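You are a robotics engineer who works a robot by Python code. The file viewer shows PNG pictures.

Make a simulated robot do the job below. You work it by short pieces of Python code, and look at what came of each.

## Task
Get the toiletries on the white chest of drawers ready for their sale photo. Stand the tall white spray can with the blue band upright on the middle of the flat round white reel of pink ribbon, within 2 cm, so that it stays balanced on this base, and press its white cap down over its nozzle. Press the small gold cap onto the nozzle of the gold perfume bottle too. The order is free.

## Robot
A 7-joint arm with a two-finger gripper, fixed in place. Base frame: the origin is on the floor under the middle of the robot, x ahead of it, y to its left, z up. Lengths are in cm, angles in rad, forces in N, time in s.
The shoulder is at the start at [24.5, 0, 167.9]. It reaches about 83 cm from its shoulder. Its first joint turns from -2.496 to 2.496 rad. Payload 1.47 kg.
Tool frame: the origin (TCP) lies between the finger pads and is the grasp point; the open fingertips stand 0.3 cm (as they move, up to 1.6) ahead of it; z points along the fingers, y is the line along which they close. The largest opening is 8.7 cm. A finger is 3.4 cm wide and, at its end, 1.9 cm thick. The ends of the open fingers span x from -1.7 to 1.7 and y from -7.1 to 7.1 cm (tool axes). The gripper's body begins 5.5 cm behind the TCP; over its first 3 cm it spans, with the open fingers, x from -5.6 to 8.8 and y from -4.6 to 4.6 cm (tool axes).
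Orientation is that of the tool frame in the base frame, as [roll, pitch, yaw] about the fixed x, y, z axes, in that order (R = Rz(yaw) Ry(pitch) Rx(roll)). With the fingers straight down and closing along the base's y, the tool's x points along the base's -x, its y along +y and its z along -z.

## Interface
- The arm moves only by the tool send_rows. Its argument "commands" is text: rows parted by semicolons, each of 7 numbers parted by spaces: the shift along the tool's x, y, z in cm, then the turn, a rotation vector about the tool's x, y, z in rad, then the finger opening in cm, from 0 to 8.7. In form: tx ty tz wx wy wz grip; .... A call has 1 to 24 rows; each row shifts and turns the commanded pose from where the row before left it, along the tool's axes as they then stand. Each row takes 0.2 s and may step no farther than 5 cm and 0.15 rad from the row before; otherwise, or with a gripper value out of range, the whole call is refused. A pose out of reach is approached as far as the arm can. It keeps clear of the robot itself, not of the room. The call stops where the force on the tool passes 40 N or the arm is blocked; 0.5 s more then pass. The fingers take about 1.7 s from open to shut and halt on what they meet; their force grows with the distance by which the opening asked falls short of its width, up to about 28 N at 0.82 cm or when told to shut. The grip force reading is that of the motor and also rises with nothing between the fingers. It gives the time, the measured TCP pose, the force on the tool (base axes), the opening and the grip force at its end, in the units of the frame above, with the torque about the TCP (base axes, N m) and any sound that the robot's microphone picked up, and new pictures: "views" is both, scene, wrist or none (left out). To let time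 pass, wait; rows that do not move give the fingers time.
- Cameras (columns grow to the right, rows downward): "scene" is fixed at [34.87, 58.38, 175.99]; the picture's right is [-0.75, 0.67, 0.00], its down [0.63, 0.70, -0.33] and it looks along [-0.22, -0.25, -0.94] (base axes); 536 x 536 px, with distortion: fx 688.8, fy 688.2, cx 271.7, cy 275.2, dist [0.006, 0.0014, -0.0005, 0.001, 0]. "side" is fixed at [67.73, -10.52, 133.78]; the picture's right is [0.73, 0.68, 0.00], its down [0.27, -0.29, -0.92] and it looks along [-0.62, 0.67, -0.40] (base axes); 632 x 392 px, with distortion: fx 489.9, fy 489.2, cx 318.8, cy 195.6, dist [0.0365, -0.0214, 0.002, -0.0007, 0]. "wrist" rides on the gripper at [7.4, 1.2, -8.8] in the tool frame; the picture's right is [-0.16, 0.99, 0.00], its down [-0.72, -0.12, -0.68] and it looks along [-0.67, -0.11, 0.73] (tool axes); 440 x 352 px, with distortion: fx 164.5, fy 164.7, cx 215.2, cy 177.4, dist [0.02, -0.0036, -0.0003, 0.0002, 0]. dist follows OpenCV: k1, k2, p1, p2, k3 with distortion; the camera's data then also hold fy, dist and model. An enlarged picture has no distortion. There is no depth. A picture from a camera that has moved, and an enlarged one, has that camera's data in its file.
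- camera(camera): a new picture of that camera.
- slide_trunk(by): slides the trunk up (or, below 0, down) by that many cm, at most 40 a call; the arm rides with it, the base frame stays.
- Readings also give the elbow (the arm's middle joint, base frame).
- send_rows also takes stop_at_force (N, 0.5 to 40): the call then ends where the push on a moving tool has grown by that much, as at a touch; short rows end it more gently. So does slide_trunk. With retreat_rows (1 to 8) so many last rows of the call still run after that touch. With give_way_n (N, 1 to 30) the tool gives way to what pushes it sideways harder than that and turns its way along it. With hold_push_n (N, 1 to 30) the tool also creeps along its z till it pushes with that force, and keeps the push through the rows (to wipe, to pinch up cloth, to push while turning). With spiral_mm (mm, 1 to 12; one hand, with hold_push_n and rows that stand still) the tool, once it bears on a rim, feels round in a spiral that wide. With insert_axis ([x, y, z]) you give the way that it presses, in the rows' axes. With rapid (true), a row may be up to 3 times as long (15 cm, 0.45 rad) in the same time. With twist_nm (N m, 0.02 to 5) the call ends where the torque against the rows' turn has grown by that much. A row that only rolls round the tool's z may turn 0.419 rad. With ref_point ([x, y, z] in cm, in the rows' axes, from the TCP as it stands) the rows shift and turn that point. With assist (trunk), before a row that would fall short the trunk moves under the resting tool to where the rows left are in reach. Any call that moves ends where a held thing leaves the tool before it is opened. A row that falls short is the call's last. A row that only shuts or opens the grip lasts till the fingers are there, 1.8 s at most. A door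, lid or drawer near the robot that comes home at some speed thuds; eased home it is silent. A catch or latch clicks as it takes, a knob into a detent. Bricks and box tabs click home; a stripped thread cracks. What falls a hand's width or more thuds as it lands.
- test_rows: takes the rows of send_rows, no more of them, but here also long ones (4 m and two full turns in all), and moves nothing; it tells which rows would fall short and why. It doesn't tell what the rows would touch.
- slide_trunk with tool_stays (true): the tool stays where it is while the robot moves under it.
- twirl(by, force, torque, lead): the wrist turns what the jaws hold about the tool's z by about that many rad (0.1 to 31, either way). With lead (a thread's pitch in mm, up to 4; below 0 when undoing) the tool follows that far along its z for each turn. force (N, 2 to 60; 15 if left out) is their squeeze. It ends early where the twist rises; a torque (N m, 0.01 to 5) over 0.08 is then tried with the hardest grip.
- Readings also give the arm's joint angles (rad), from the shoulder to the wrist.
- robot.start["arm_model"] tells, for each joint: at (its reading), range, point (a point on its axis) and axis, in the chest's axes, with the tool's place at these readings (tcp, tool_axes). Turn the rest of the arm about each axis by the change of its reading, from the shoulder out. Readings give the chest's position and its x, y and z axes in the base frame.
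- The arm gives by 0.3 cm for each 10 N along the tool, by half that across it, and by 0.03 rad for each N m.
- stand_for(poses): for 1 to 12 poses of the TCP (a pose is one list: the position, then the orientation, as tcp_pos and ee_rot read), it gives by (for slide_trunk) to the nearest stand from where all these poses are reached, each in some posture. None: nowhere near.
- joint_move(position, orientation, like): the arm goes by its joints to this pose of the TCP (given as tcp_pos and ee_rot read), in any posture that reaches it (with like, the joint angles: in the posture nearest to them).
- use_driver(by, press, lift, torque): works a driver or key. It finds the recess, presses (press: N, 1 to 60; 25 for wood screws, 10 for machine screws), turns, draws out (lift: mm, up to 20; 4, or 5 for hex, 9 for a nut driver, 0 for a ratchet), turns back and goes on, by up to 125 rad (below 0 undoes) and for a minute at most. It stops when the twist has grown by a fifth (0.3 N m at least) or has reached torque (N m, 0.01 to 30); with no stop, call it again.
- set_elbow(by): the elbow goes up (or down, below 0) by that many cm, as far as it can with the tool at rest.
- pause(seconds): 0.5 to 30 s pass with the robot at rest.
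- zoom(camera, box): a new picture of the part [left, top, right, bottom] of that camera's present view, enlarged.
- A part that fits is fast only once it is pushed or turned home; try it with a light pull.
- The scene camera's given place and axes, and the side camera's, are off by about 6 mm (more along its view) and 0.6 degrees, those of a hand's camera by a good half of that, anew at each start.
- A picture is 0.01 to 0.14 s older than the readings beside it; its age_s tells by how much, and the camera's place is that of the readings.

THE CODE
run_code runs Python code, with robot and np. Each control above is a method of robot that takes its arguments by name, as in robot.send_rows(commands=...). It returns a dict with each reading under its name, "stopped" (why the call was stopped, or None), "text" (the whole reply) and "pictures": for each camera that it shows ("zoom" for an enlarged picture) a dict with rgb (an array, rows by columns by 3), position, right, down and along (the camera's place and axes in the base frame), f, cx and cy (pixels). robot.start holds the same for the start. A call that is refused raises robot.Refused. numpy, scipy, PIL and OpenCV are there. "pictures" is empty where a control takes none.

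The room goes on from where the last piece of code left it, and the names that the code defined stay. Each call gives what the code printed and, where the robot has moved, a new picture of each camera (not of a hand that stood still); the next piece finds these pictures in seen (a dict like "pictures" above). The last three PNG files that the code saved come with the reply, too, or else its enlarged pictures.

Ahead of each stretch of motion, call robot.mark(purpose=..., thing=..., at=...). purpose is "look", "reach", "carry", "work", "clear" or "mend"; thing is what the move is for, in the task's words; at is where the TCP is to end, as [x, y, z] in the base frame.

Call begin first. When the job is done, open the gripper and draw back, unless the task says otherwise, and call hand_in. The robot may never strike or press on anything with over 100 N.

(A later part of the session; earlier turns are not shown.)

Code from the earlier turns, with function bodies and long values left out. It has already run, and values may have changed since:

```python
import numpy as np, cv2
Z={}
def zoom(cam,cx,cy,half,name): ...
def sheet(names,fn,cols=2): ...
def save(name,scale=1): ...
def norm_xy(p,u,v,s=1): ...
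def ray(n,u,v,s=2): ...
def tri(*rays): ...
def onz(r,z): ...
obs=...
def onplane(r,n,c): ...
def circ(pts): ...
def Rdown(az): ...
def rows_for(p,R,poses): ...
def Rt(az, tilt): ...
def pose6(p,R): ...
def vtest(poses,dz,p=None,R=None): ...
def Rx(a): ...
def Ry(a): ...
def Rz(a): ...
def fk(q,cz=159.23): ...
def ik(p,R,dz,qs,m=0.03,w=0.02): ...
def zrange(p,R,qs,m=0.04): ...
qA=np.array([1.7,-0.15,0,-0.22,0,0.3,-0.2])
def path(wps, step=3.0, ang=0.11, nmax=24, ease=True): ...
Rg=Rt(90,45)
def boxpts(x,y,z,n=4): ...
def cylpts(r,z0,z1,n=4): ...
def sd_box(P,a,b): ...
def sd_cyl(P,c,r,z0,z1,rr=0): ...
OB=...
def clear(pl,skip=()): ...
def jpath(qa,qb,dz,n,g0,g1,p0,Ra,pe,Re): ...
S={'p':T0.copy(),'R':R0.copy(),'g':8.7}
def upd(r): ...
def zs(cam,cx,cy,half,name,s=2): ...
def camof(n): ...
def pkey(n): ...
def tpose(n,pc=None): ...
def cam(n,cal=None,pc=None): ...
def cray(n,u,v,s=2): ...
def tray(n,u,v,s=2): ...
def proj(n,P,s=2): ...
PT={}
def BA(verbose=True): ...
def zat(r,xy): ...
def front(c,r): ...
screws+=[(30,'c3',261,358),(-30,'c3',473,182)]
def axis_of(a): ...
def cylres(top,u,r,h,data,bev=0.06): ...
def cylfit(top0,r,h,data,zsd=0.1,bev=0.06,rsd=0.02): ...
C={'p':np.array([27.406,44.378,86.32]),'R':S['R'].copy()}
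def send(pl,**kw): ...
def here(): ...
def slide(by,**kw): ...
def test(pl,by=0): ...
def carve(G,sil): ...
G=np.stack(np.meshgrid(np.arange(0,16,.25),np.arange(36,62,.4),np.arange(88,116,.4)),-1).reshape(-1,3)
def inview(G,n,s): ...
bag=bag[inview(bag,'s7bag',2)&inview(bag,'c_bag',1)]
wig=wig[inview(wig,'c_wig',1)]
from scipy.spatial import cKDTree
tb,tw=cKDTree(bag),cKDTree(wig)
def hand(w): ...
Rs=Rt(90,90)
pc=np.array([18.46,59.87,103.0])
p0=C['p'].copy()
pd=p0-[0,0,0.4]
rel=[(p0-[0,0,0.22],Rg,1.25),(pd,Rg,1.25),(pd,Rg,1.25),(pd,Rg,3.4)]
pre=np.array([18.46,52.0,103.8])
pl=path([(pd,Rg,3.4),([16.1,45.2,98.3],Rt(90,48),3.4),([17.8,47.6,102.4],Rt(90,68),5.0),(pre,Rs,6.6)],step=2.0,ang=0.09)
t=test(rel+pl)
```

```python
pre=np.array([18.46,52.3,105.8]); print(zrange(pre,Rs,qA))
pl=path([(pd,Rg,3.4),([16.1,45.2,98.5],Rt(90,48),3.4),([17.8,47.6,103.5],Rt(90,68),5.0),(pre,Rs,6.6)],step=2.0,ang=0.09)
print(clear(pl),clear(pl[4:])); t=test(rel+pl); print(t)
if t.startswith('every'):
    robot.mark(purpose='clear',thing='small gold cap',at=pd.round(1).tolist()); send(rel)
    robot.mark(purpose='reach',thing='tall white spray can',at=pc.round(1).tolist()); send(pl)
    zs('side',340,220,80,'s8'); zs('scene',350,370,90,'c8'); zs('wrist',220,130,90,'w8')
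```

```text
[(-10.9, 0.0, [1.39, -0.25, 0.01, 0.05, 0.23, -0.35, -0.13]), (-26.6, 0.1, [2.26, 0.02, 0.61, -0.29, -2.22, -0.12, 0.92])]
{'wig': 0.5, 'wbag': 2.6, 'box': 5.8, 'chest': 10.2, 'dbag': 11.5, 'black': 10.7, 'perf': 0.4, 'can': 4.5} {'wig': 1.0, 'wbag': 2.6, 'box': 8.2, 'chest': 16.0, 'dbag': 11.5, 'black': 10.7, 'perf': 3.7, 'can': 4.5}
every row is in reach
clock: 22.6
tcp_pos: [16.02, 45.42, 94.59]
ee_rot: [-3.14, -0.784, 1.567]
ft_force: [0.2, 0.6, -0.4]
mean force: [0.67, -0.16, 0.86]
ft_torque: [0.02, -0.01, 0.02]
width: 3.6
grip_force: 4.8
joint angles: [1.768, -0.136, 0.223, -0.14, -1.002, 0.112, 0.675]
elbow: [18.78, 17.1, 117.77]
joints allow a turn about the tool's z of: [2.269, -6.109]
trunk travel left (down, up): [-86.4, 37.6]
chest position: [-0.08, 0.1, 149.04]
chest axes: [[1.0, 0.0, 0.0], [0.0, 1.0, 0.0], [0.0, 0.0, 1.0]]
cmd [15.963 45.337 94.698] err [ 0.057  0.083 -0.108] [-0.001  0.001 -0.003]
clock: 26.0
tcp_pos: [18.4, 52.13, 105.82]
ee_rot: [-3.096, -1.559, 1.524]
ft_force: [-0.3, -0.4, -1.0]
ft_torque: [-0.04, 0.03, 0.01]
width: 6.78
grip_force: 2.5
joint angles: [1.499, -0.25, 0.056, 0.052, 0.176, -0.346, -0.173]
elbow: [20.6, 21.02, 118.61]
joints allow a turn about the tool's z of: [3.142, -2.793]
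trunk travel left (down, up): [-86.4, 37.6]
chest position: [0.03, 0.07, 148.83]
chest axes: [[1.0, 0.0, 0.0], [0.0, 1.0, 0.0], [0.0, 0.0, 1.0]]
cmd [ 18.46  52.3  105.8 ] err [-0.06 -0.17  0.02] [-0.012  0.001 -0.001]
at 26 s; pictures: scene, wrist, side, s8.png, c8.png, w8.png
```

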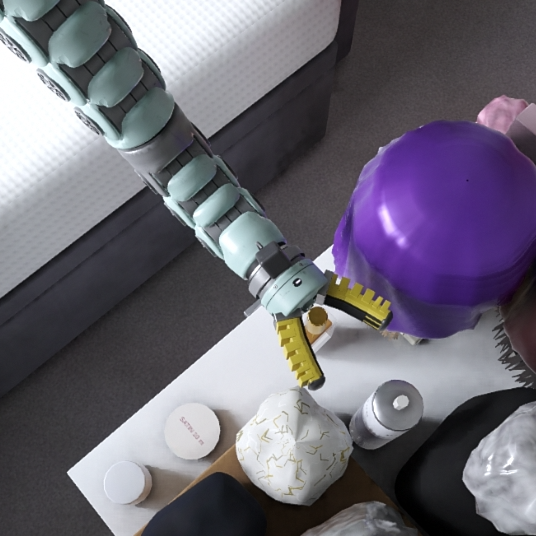

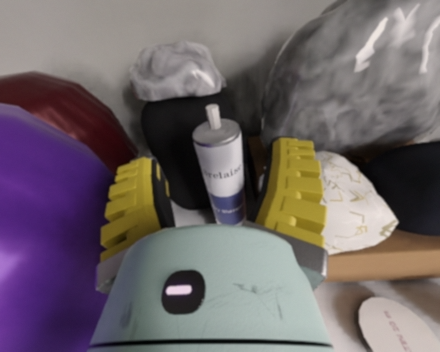

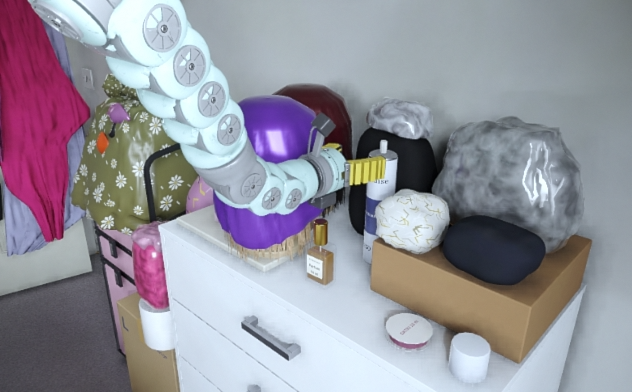

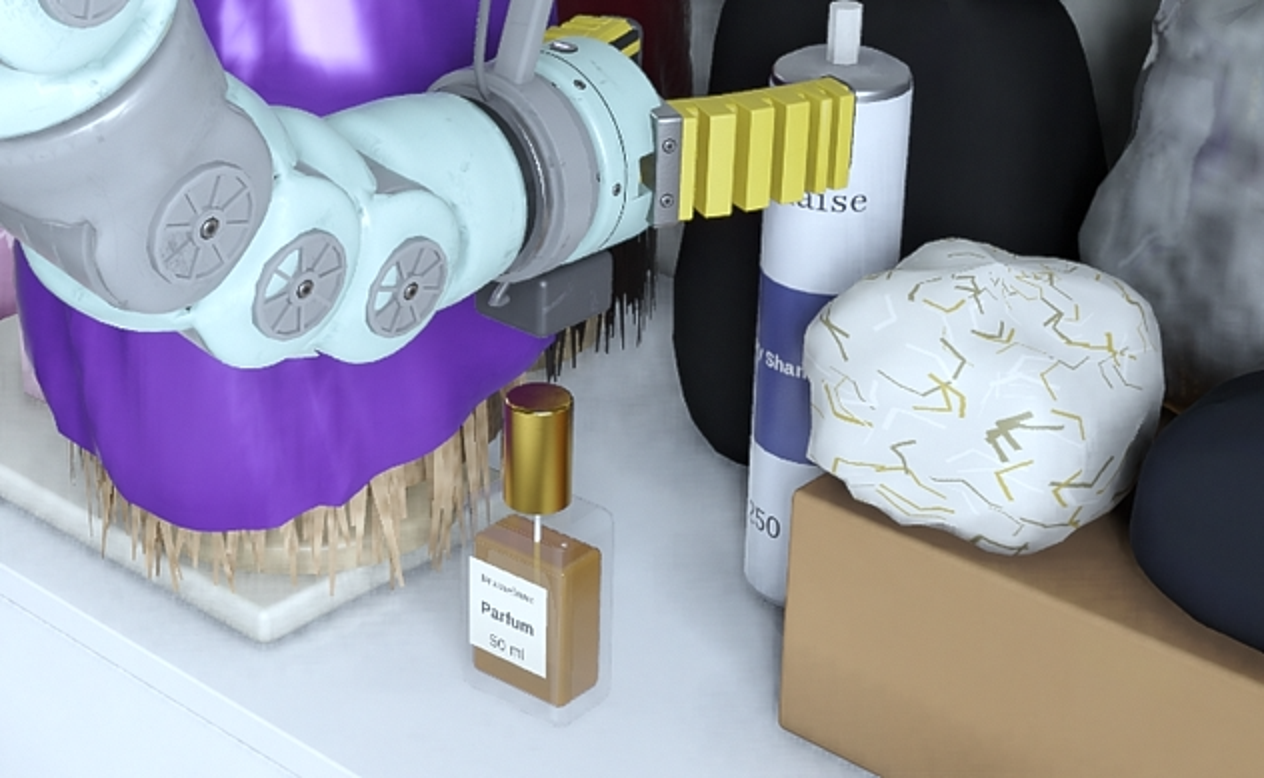

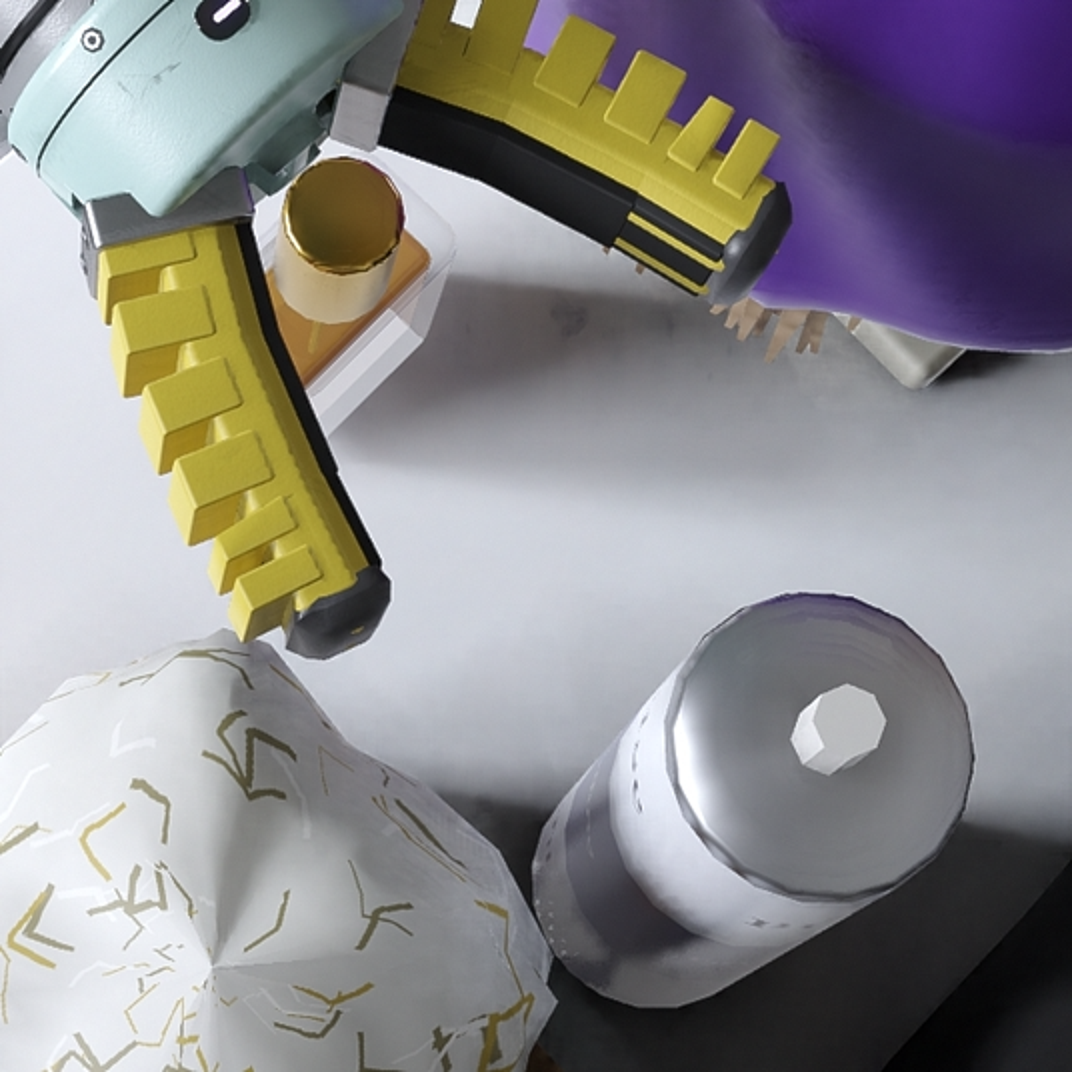

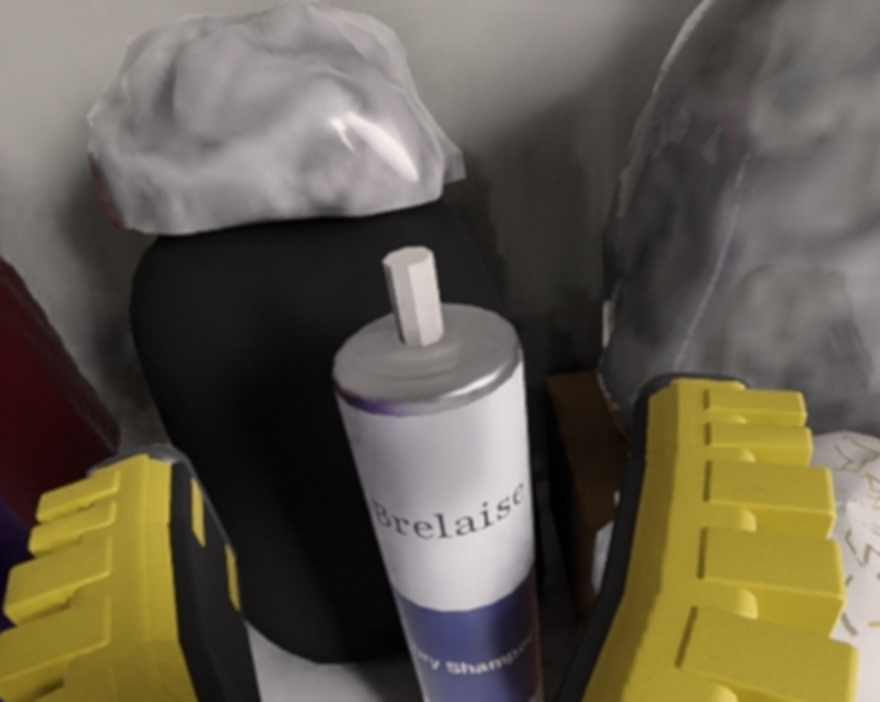

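```python
print(proj('w8',PT['cannoz']))
r=slide(-13,tool_stays=True)
pc=np.array([18.46,60.2,102.8])
pl=path([here(),([18.46,57,103.6],Rs,6.6),(pc,Rs,6.6)],step=1.6)
print(clear(pl)); t=test(pl); print(t)
if t.startswith('every') and not r['stopped'] and np.linalg.norm(S['p']-C['p'])<0.4:
    send(pl)
    zs('side',360,190,70,'s9'); zs('scene',385,400,75,'c9'); zs('wrist',220,150,80,'w9')
```

```text
[[409.705 265.121]]
clock: 33.3
tcp_pos: [18.42, 52.18, 105.82]
ee_rot: [-3.131, -1.559, 1.557]
ft_force: [-0.8, 0.1, 0.3]
ft_torque: [0.0, -0.02, -0.02]
width: 6.78
grip_force: 3.2
joint angles: [2.302, -0.422, 0.564, 0.281, 0.375, -0.456, -0.368]
elbow: [24.05, 25.06, 120.17]
out of reach, approached as far as the arm can: row 1
trunk travel left (down, up): [-76.6, 47.4]
chest position: [0.0, -0.07, 139.26]
chest axes: [[1.0, 0.0, 0.0], [0.0, 1.0, 0.0], [0.0, 0.0, 1.0]]
{'wig': 1.4, 'wbag': 0.6, 'box': 6.0, 'chest': 14.2, 'dbag': 10.3, 'black': 2.8, 'perf': 2.3, 'can': 0.7}
would fall short: row 8 (row 8: the arm can't take that pose from this posture; short by 0.7 cm and 0.0 rad; the last pose is in reach with the trunk moved by -5.0 cm; with assist the robot looks for a place from which the rows are in reach)
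at 33 s; pictures: scene, wrist, side
```

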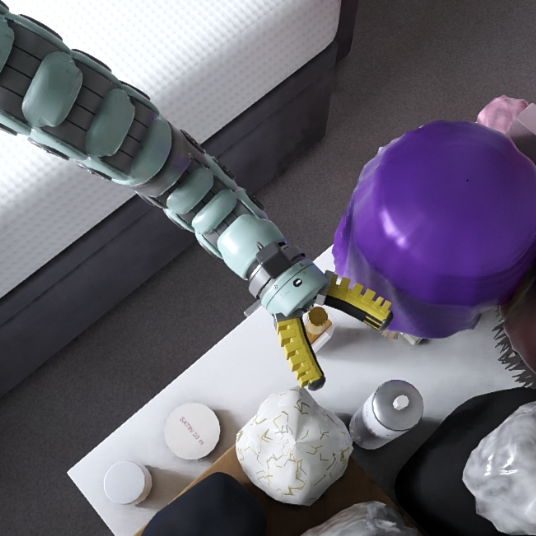

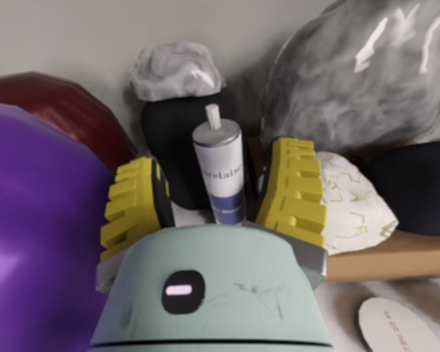

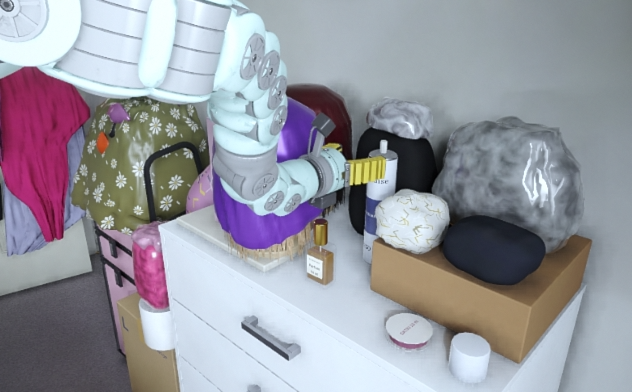

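```python
pl=path([here(),(pc+[0,0,3],Rs,6.6)],step=1.4)
print(C['p'],clear(pl)); t=test(pl); print(t)
if t.startswith('every'):
    send(pl)
    if np.linalg.norm(S['p']-C['p'])<0.45: slide(-3)
    zs('side',360,190,70,'s9'); zs('scene',385,400,75,'c9'); zs('wrist',220,150,80,'w9')
```

```text
[ 18.46  52.3  105.8 ] {'wig': 1.4, 'wbag': 2.9, 'box': 8.4, 'chest': 17.2, 'dbag': 11.4, 'black': 2.8, 'perf': 4.8, 'can': 0.7}
every row is in reach
clock: 35.4
tcp_pos: [18.54, 60.09, 105.61]
ee_rot: [-3.04, -1.557, 1.465]
ft_force: [-0.4, -0.6, 0.6]
ft_torque: [0.01, 0.0, 0.01]
width: 6.78
grip_force: 3.0
joint angles: [1.923, -0.312, 0.272, 0.037, 0.155, -0.246, -0.426]
elbow: [22.56, 25.83, 114.71]
joints allow a turn about the tool's z of: [3.316, -2.967]
trunk travel left (down, up): [-76.6, 47.4]
chest position: [-0.04, -0.1, 139.04]
chest axes: [[1.0, 0.0, 0.0], [0.0, 1.0, -0.0001], [0.0, 0.0001, 1.0]]
cmd [ 18.46  60.2  105.8 ] err [ 0.08 -0.11 -0.19] [-0.014  0.001 -0.004]
clock: 36.4
tcp_pos: [18.72, 60.05, 102.67]
ee_rot: [-3.039, -1.557, 1.459]
ft_force: [-0.5, -0.1, -0.3]
ft_torque: [-0.01, 0.03, -0.02]
width: 6.78
grip_force: 3.3
joint angles: [1.913, -0.309, 0.265, 0.031, 0.154, -0.243, -0.424]
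elbow: [22.24, 26.21, 111.65]
trunk travel left (down, up): [-73.6, 50.4]
chest position: [-0.05, -0.03, 136.22]
chest axes: [[1.0, 0.0, 0.0001], [0.0, 1.0, 0.0001], [-0.0001, -0.0001, 1.0]]
at 36 s; pictures: scene, wrist, side, s9.png, c9.png, w9.png
```

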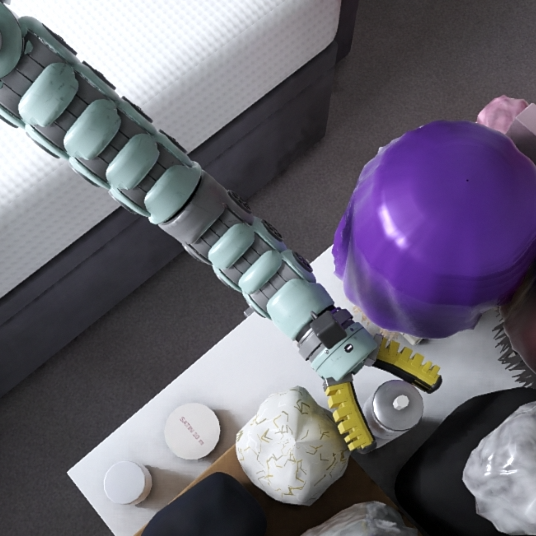

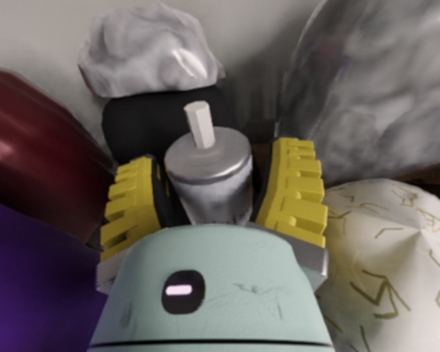

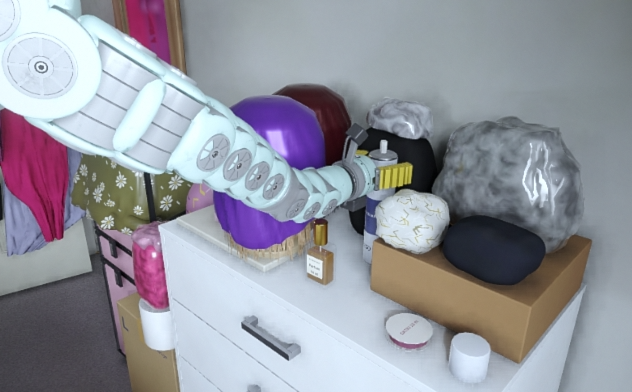

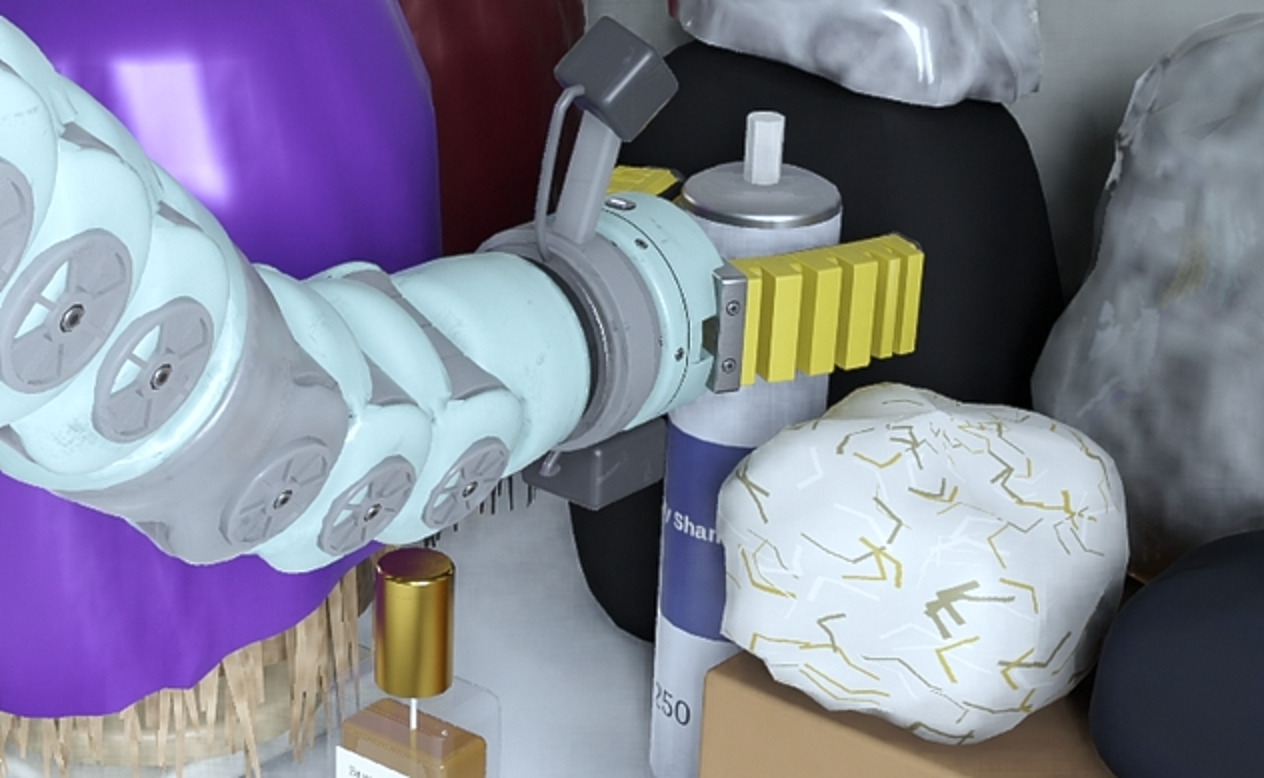

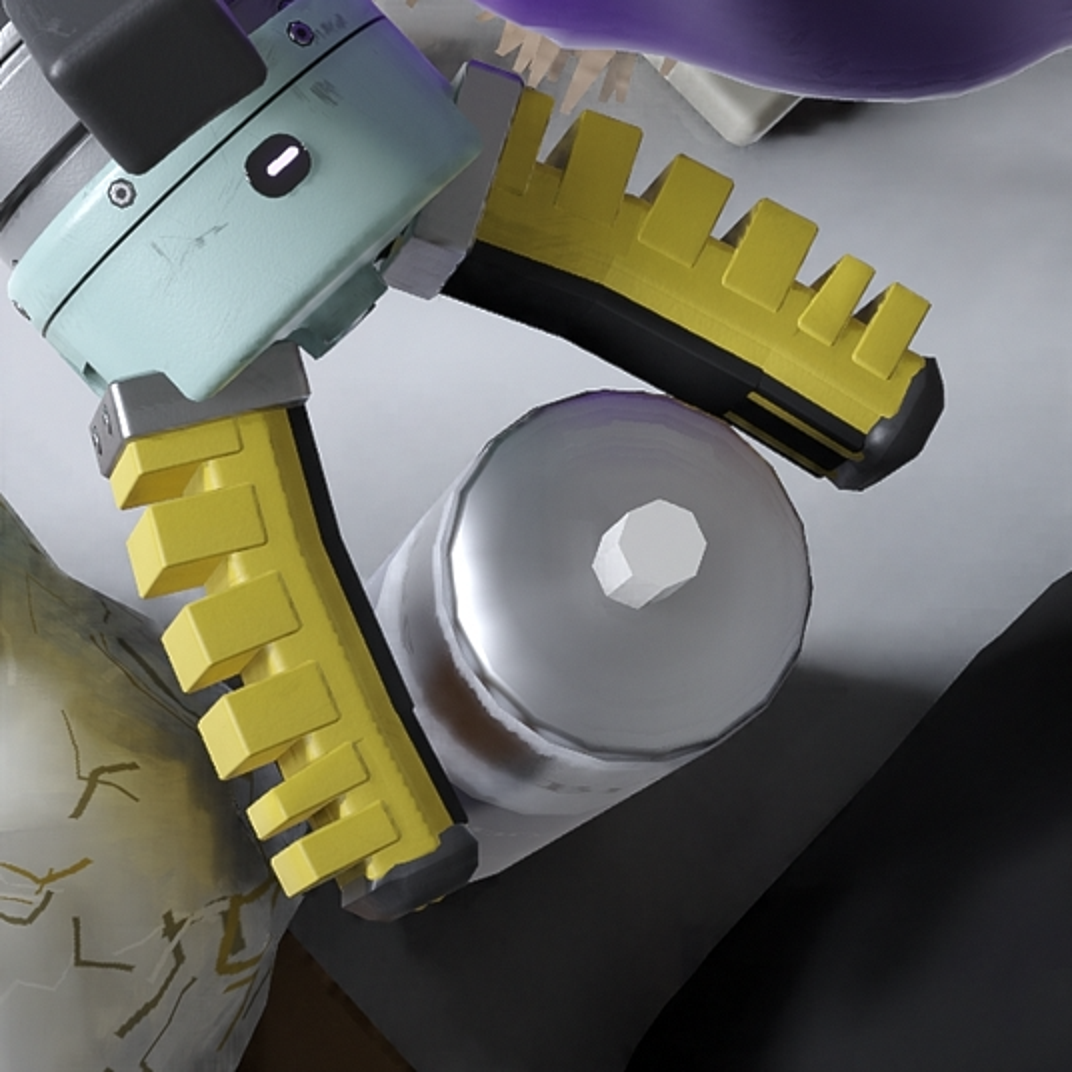

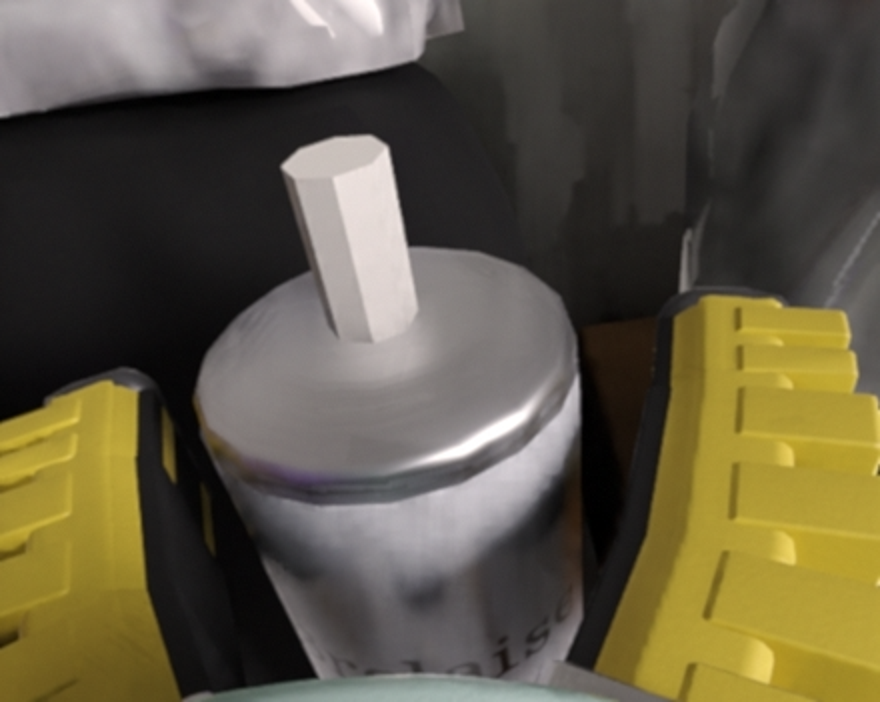

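```python
obs['cannoz']+=[('w8',408,256),('w9',336,156)]
screws+=[(30,'c9',122,192),(-30,'c9',301,32),(30,'s9',641,243),(90,'s9',680,354),(30,'c8',92,40),(30,'s8',580,84),(90,'s8',617,189),(30,'c7',121,63),(150,'s7',376,122),(30,'c6',129,89),(150,'s6',387,287),(90,'s6',561,159),(30,'c4',82,215),(90,'s4',658,380),(150,'s4',467,510)]
BA()
p,R=tpose('w9'); ct=R.T@(PT['cannoz']-[0,0,5]-p); print('can in tool',ct)
if abs(ct[1])<0.4 and -0.9<ct[2]<0.1:
    pg=C['p']+[ct[1]*0.6,0.1,0]
    r=send([(pg,Rs,5.8),(pg,Rs,4.0),(pg,Rs,4.0),(pg,Rs,4.0)])
    zs('side',375,200,70,'s10'); zs('scene',385,400,75,'c10'); zs('wrist',220,150,80,'w10')
```

```text
cost 93.8 n 82 {'scene': array([ 0.386,  0.28 ,  1.079, -0.012,  0.001,  0.001]), 'side': array([ 0.32 ,  0.357,  0.826,  0.001, -0.   , -0.012]), 'wrist': array([ 0.071, -0.271, -0.029, -0.004,  0.002,  0.002])} screw [ 3.518 -8.985]
wrist sd [0.044 0.053 0.071 0.002 0.002 0.003]
noz [16.024 46.137 93.781] [0.039 0.055 0.06 ]
gcap [27.44  45.043 87.174] [0.037 0.054 0.066]
reel [35.923 44.93  84.501] [0.046 0.06  0.073]
wcap [45.963 44.565 87.503] [0.05  0.062 0.073]
cannoz [ 18.474  59.81  107.627] [0.044 0.053 0.047]
corner [51.291 37.922 83.017] [0.078 0.072 0.131]
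wigtop [  0.13   48.788 114.099] [0.049 0.059 0.063]
zero [35.93  45.909 84.679] [0.044 0.058 0.074]
[('cannoz', 'w8', [-0.4, 2.2]), ('screw', 's3', [1.8, 1.3]), ('screw', 'c3', [1.8, 1.3]), ('screw', 's8', [-1.5, 0.4])]
can in tool [-0.116 -0.205 -0.298]
clock: 37.8
tcp_pos: [18.35, 60.26, 102.72]
ee_rot: [-3.065, -1.561, 1.489]
ft_force: [0.6, 0.4, -0.9]
mean force: [0.35, 0.64, 0.0]
ft_torque: [0.07, 0.0, 0.01]
width: 5.24
grip_force: 24.7
joint angles: [1.878, -0.312, 0.25, 0.035, 0.166, -0.246, -0.408]
elbow: [21.9, 26.12, 112.0]
joints allow a turn about the tool's z of: [3.316, -2.967]
trunk travel left (down, up): [-73.6, 50.4]
chest position: [-0.06, -0.03, 136.22]
chest axes: [[1.0, 0.0, 0.0], [0.0, 1.0, 0.0001], [0.0, -0.0001, 1.0]]
cmd [ 18.337  60.3   102.8  ] err [ 0.013 -0.04  -0.08 ] [-0.01   0.001 -0.005]
at 38 s; pictures: scene, wrist, side, s10.png, c10.png, w10.png
```

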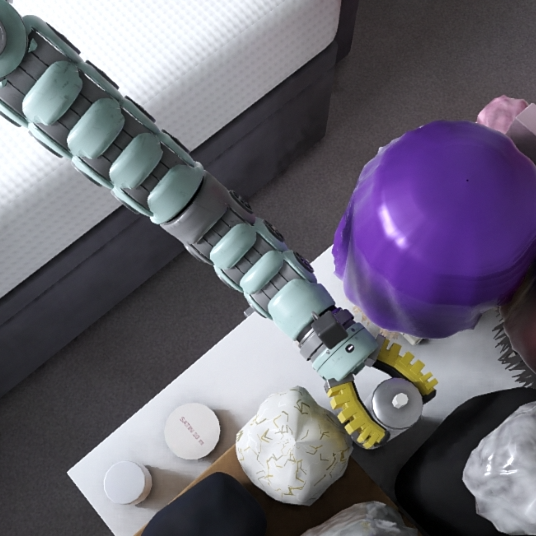

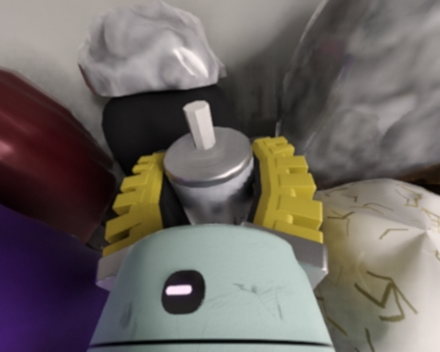

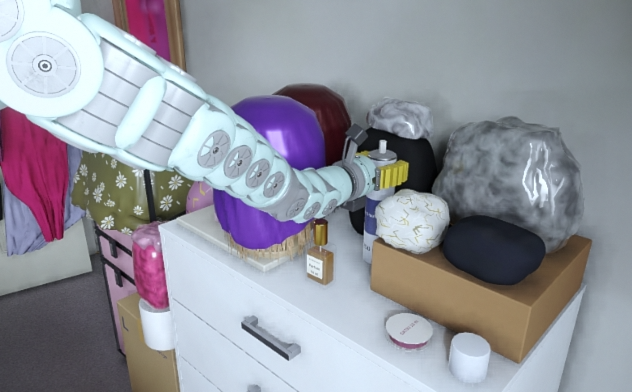

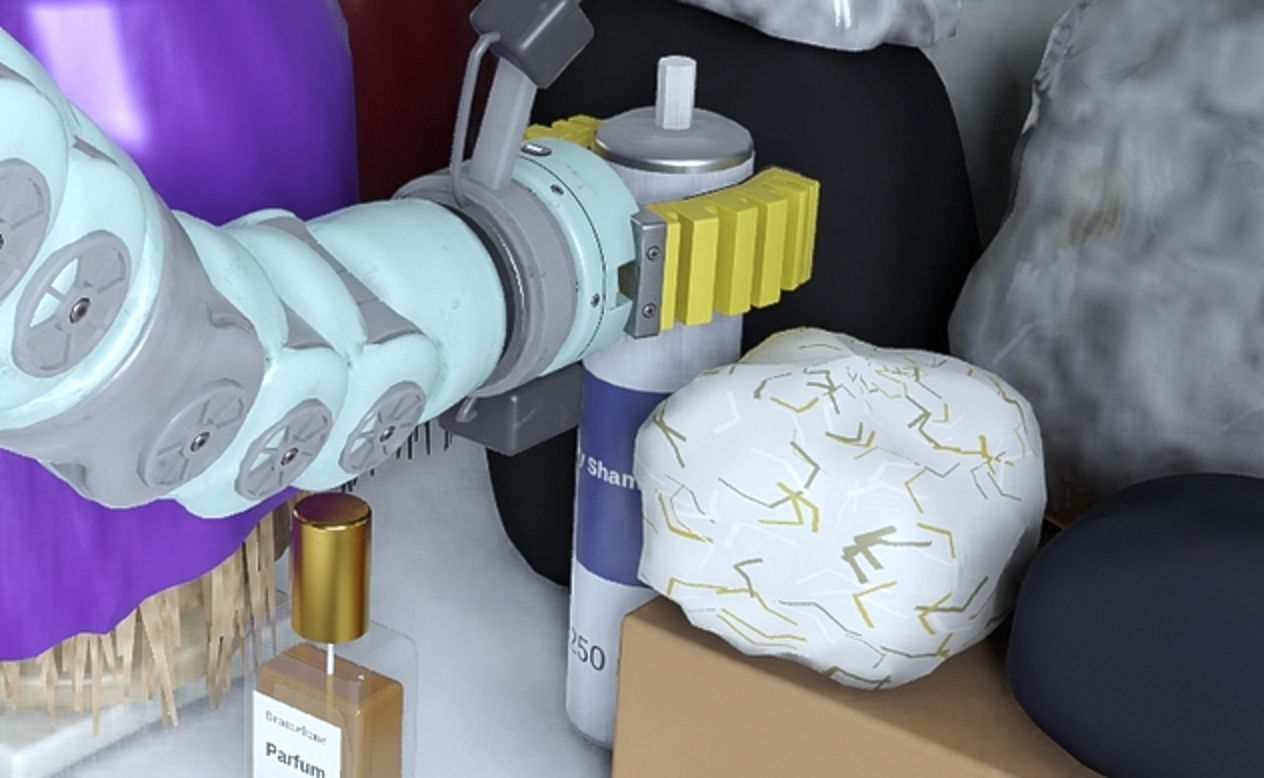

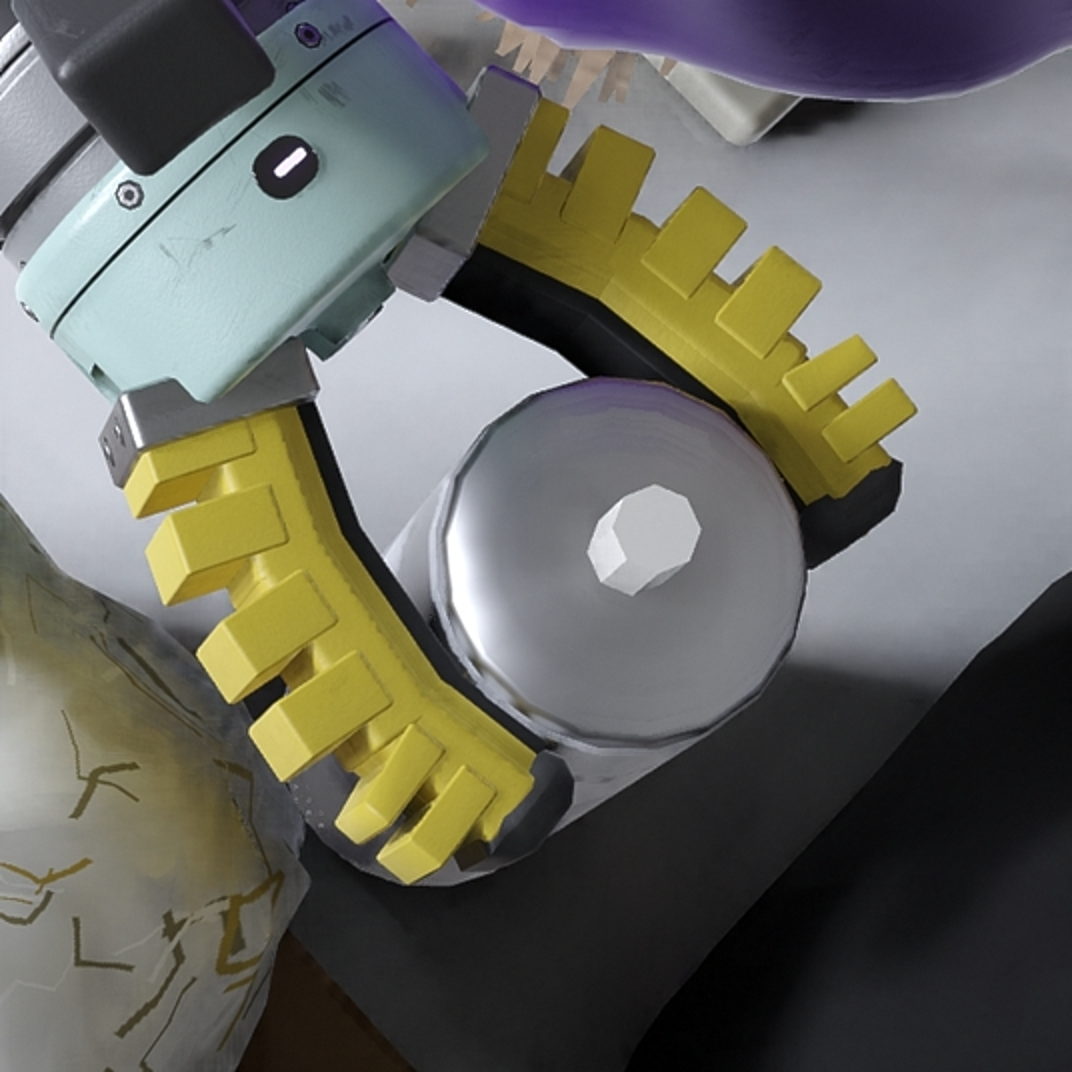

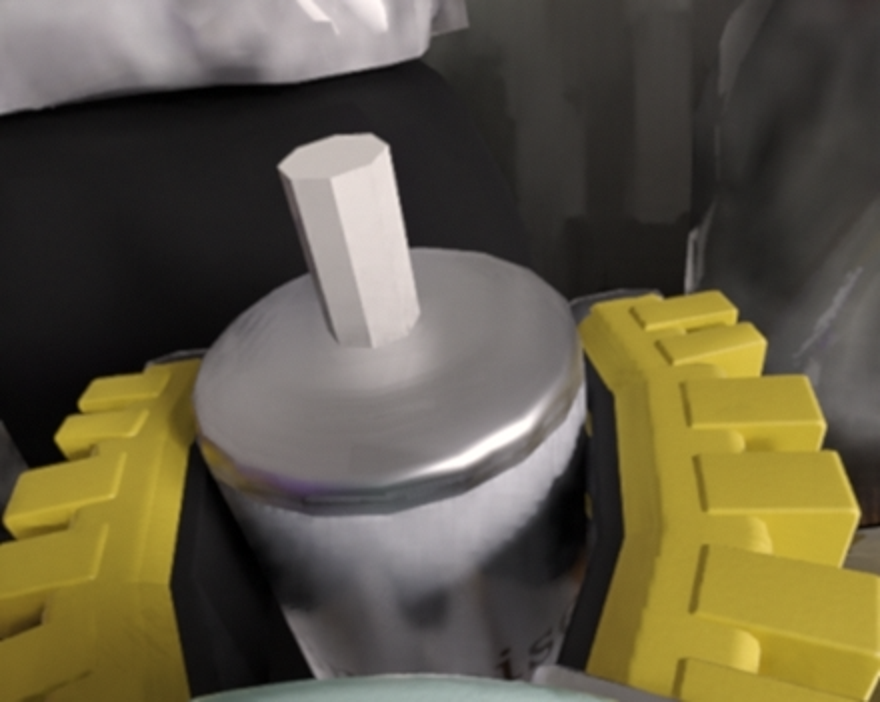

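```python
canpts=np.array([[x,2.62*np.cos(a),-0.6+2.62*np.sin(a)] for a in np.linspace(0,2*np.pi,16,endpoint=False) for x in np.linspace(-19.75,2,12)])
bag2=bag[bag[:,2]<=102]; tb=cKDTree(bag2)
def canclear(pl):
    return {k:min(round(float(f(canpts@R.T+p).min()),1) for p,R,g in pl) for k,f in OB.items() if k!='can'}
for by,mids,ze in [(21,[[21.5,53,123],[27,47,120.5]],113),(23,[[22,53,124.5],[28,46.8,121.5]],115),(25,[[24,53,125],[30,47.5,122.5]],117),(19,[[18.6,53,121],[21,46.5,118.5],[28,45,116]],111)]:
    pl=path([(C['p']+[0,0,by],Rs,4.0)]+[(m,Rs,4.0) for m in mids]+[([35.9,45.55,ze],Rs,4.0)],step=2.0)
    print(by,len(pl),canclear(pl),test(pl,by))
```

```text
21 17 {'wig': 7.2, 'wbag': 0.4, 'box': 3.3, 'chest': 10.2, 'dbag': 3.3, 'black': 2.6, 'perf': 8.3} every row is in reach
23 16 {'wig': 7.4, 'wbag': 1.0, 'box': 4.1, 'chest': 12.2, 'dbag': 3.3, 'black': 2.6, 'perf': 9.7} every row is in reach
25 16 {'wig': 7.7, 'wbag': 1.3, 'box': 5.5, 'chest': 14.2, 'dbag': 3.3, 'black': 2.5, 'perf': 11.4} every row is in reach
19 18 {'wig': 5.3, 'wbag': 2.6, 'box': 3.2, 'chest': 8.2, 'dbag': 3.3, 'black': 2.7, 'perf': 3.5} every row is in reach
at 38 s; pictures: scene, wrist, side
```

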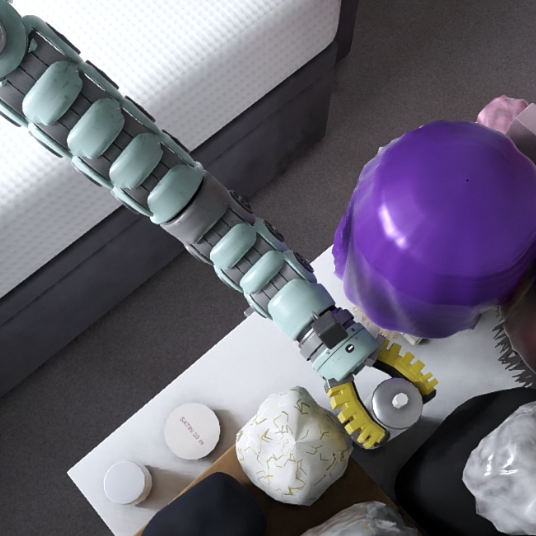

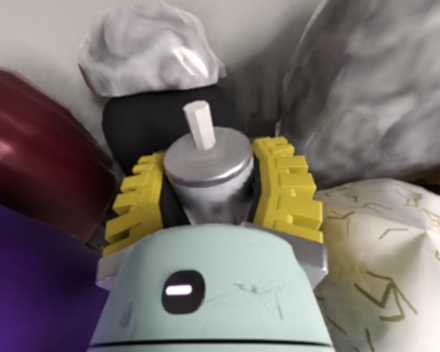

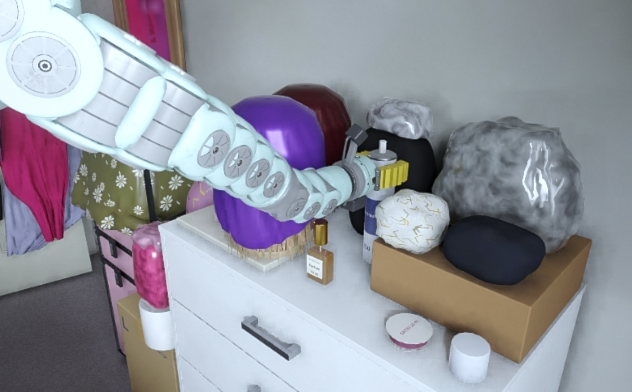

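```python
pl=path([(C['p']+[0,0,19],Rs,4.0)]+[(m,Rs,4.0) for m in [[18.6,53,121],[21,46.5,118.7],[28,45.1,116.3]]]+[([35.9,45.55,112.5],Rs,4.0)],step=2.0)
t=test(pl,19); print(t,canclear(pl))
if t.startswith('every'):
    robot.mark(purpose='carry',thing='tall white spray can',at=[35.9,45.55,104.3])
    r=slide(19)
    if not r['stopped'] and r['width']>4.8 and test(pl).startswith('every'):
        r=send(pl)
        if not r['stopped'] and np.linalg.norm(S['p']-C['p'])<0.5: slide(-6.5)
    zs('side',412,270,105,'s11'); zs('scene',185,430,75,'c11'); zs('wrist',220,150,80,'w11')
```

```text
every row is in reach {'wig': 5.3, 'wbag': 2.6, 'box': 3.2, 'chest': 9.7, 'dbag': 3.3, 'black': 2.7, 'perf': 3.7}
clock: 40.5
tcp_pos: [18.44, 60.24, 120.13]
ee_rot: [-3.024, -1.557, 1.446]
ft_force: [-0.6, 0.4, -0.8]
ft_torque: [0.0, -0.02, -0.03]
width: 4.13
grip_force: 4.2
joint angles: [1.955, -0.305, 0.29, 0.026, 0.154, -0.234, -0.459]
elbow: [22.35, 26.13, 128.91]
trunk travel left (down, up): [-90.4, 33.6]
chest position: [0.06, 0.08, 152.89]
chest axes: [[1.0, 0.0003, -0.0003], [-0.0003, 1.0, -0.0001], [0.0003, 0.0001, 1.0]]
stopped: the held thing left the tool; the commanded pose is now the measured one
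at 41 s; pictures: scene, wrist, side, s11.png, c11.png, w11.png
```

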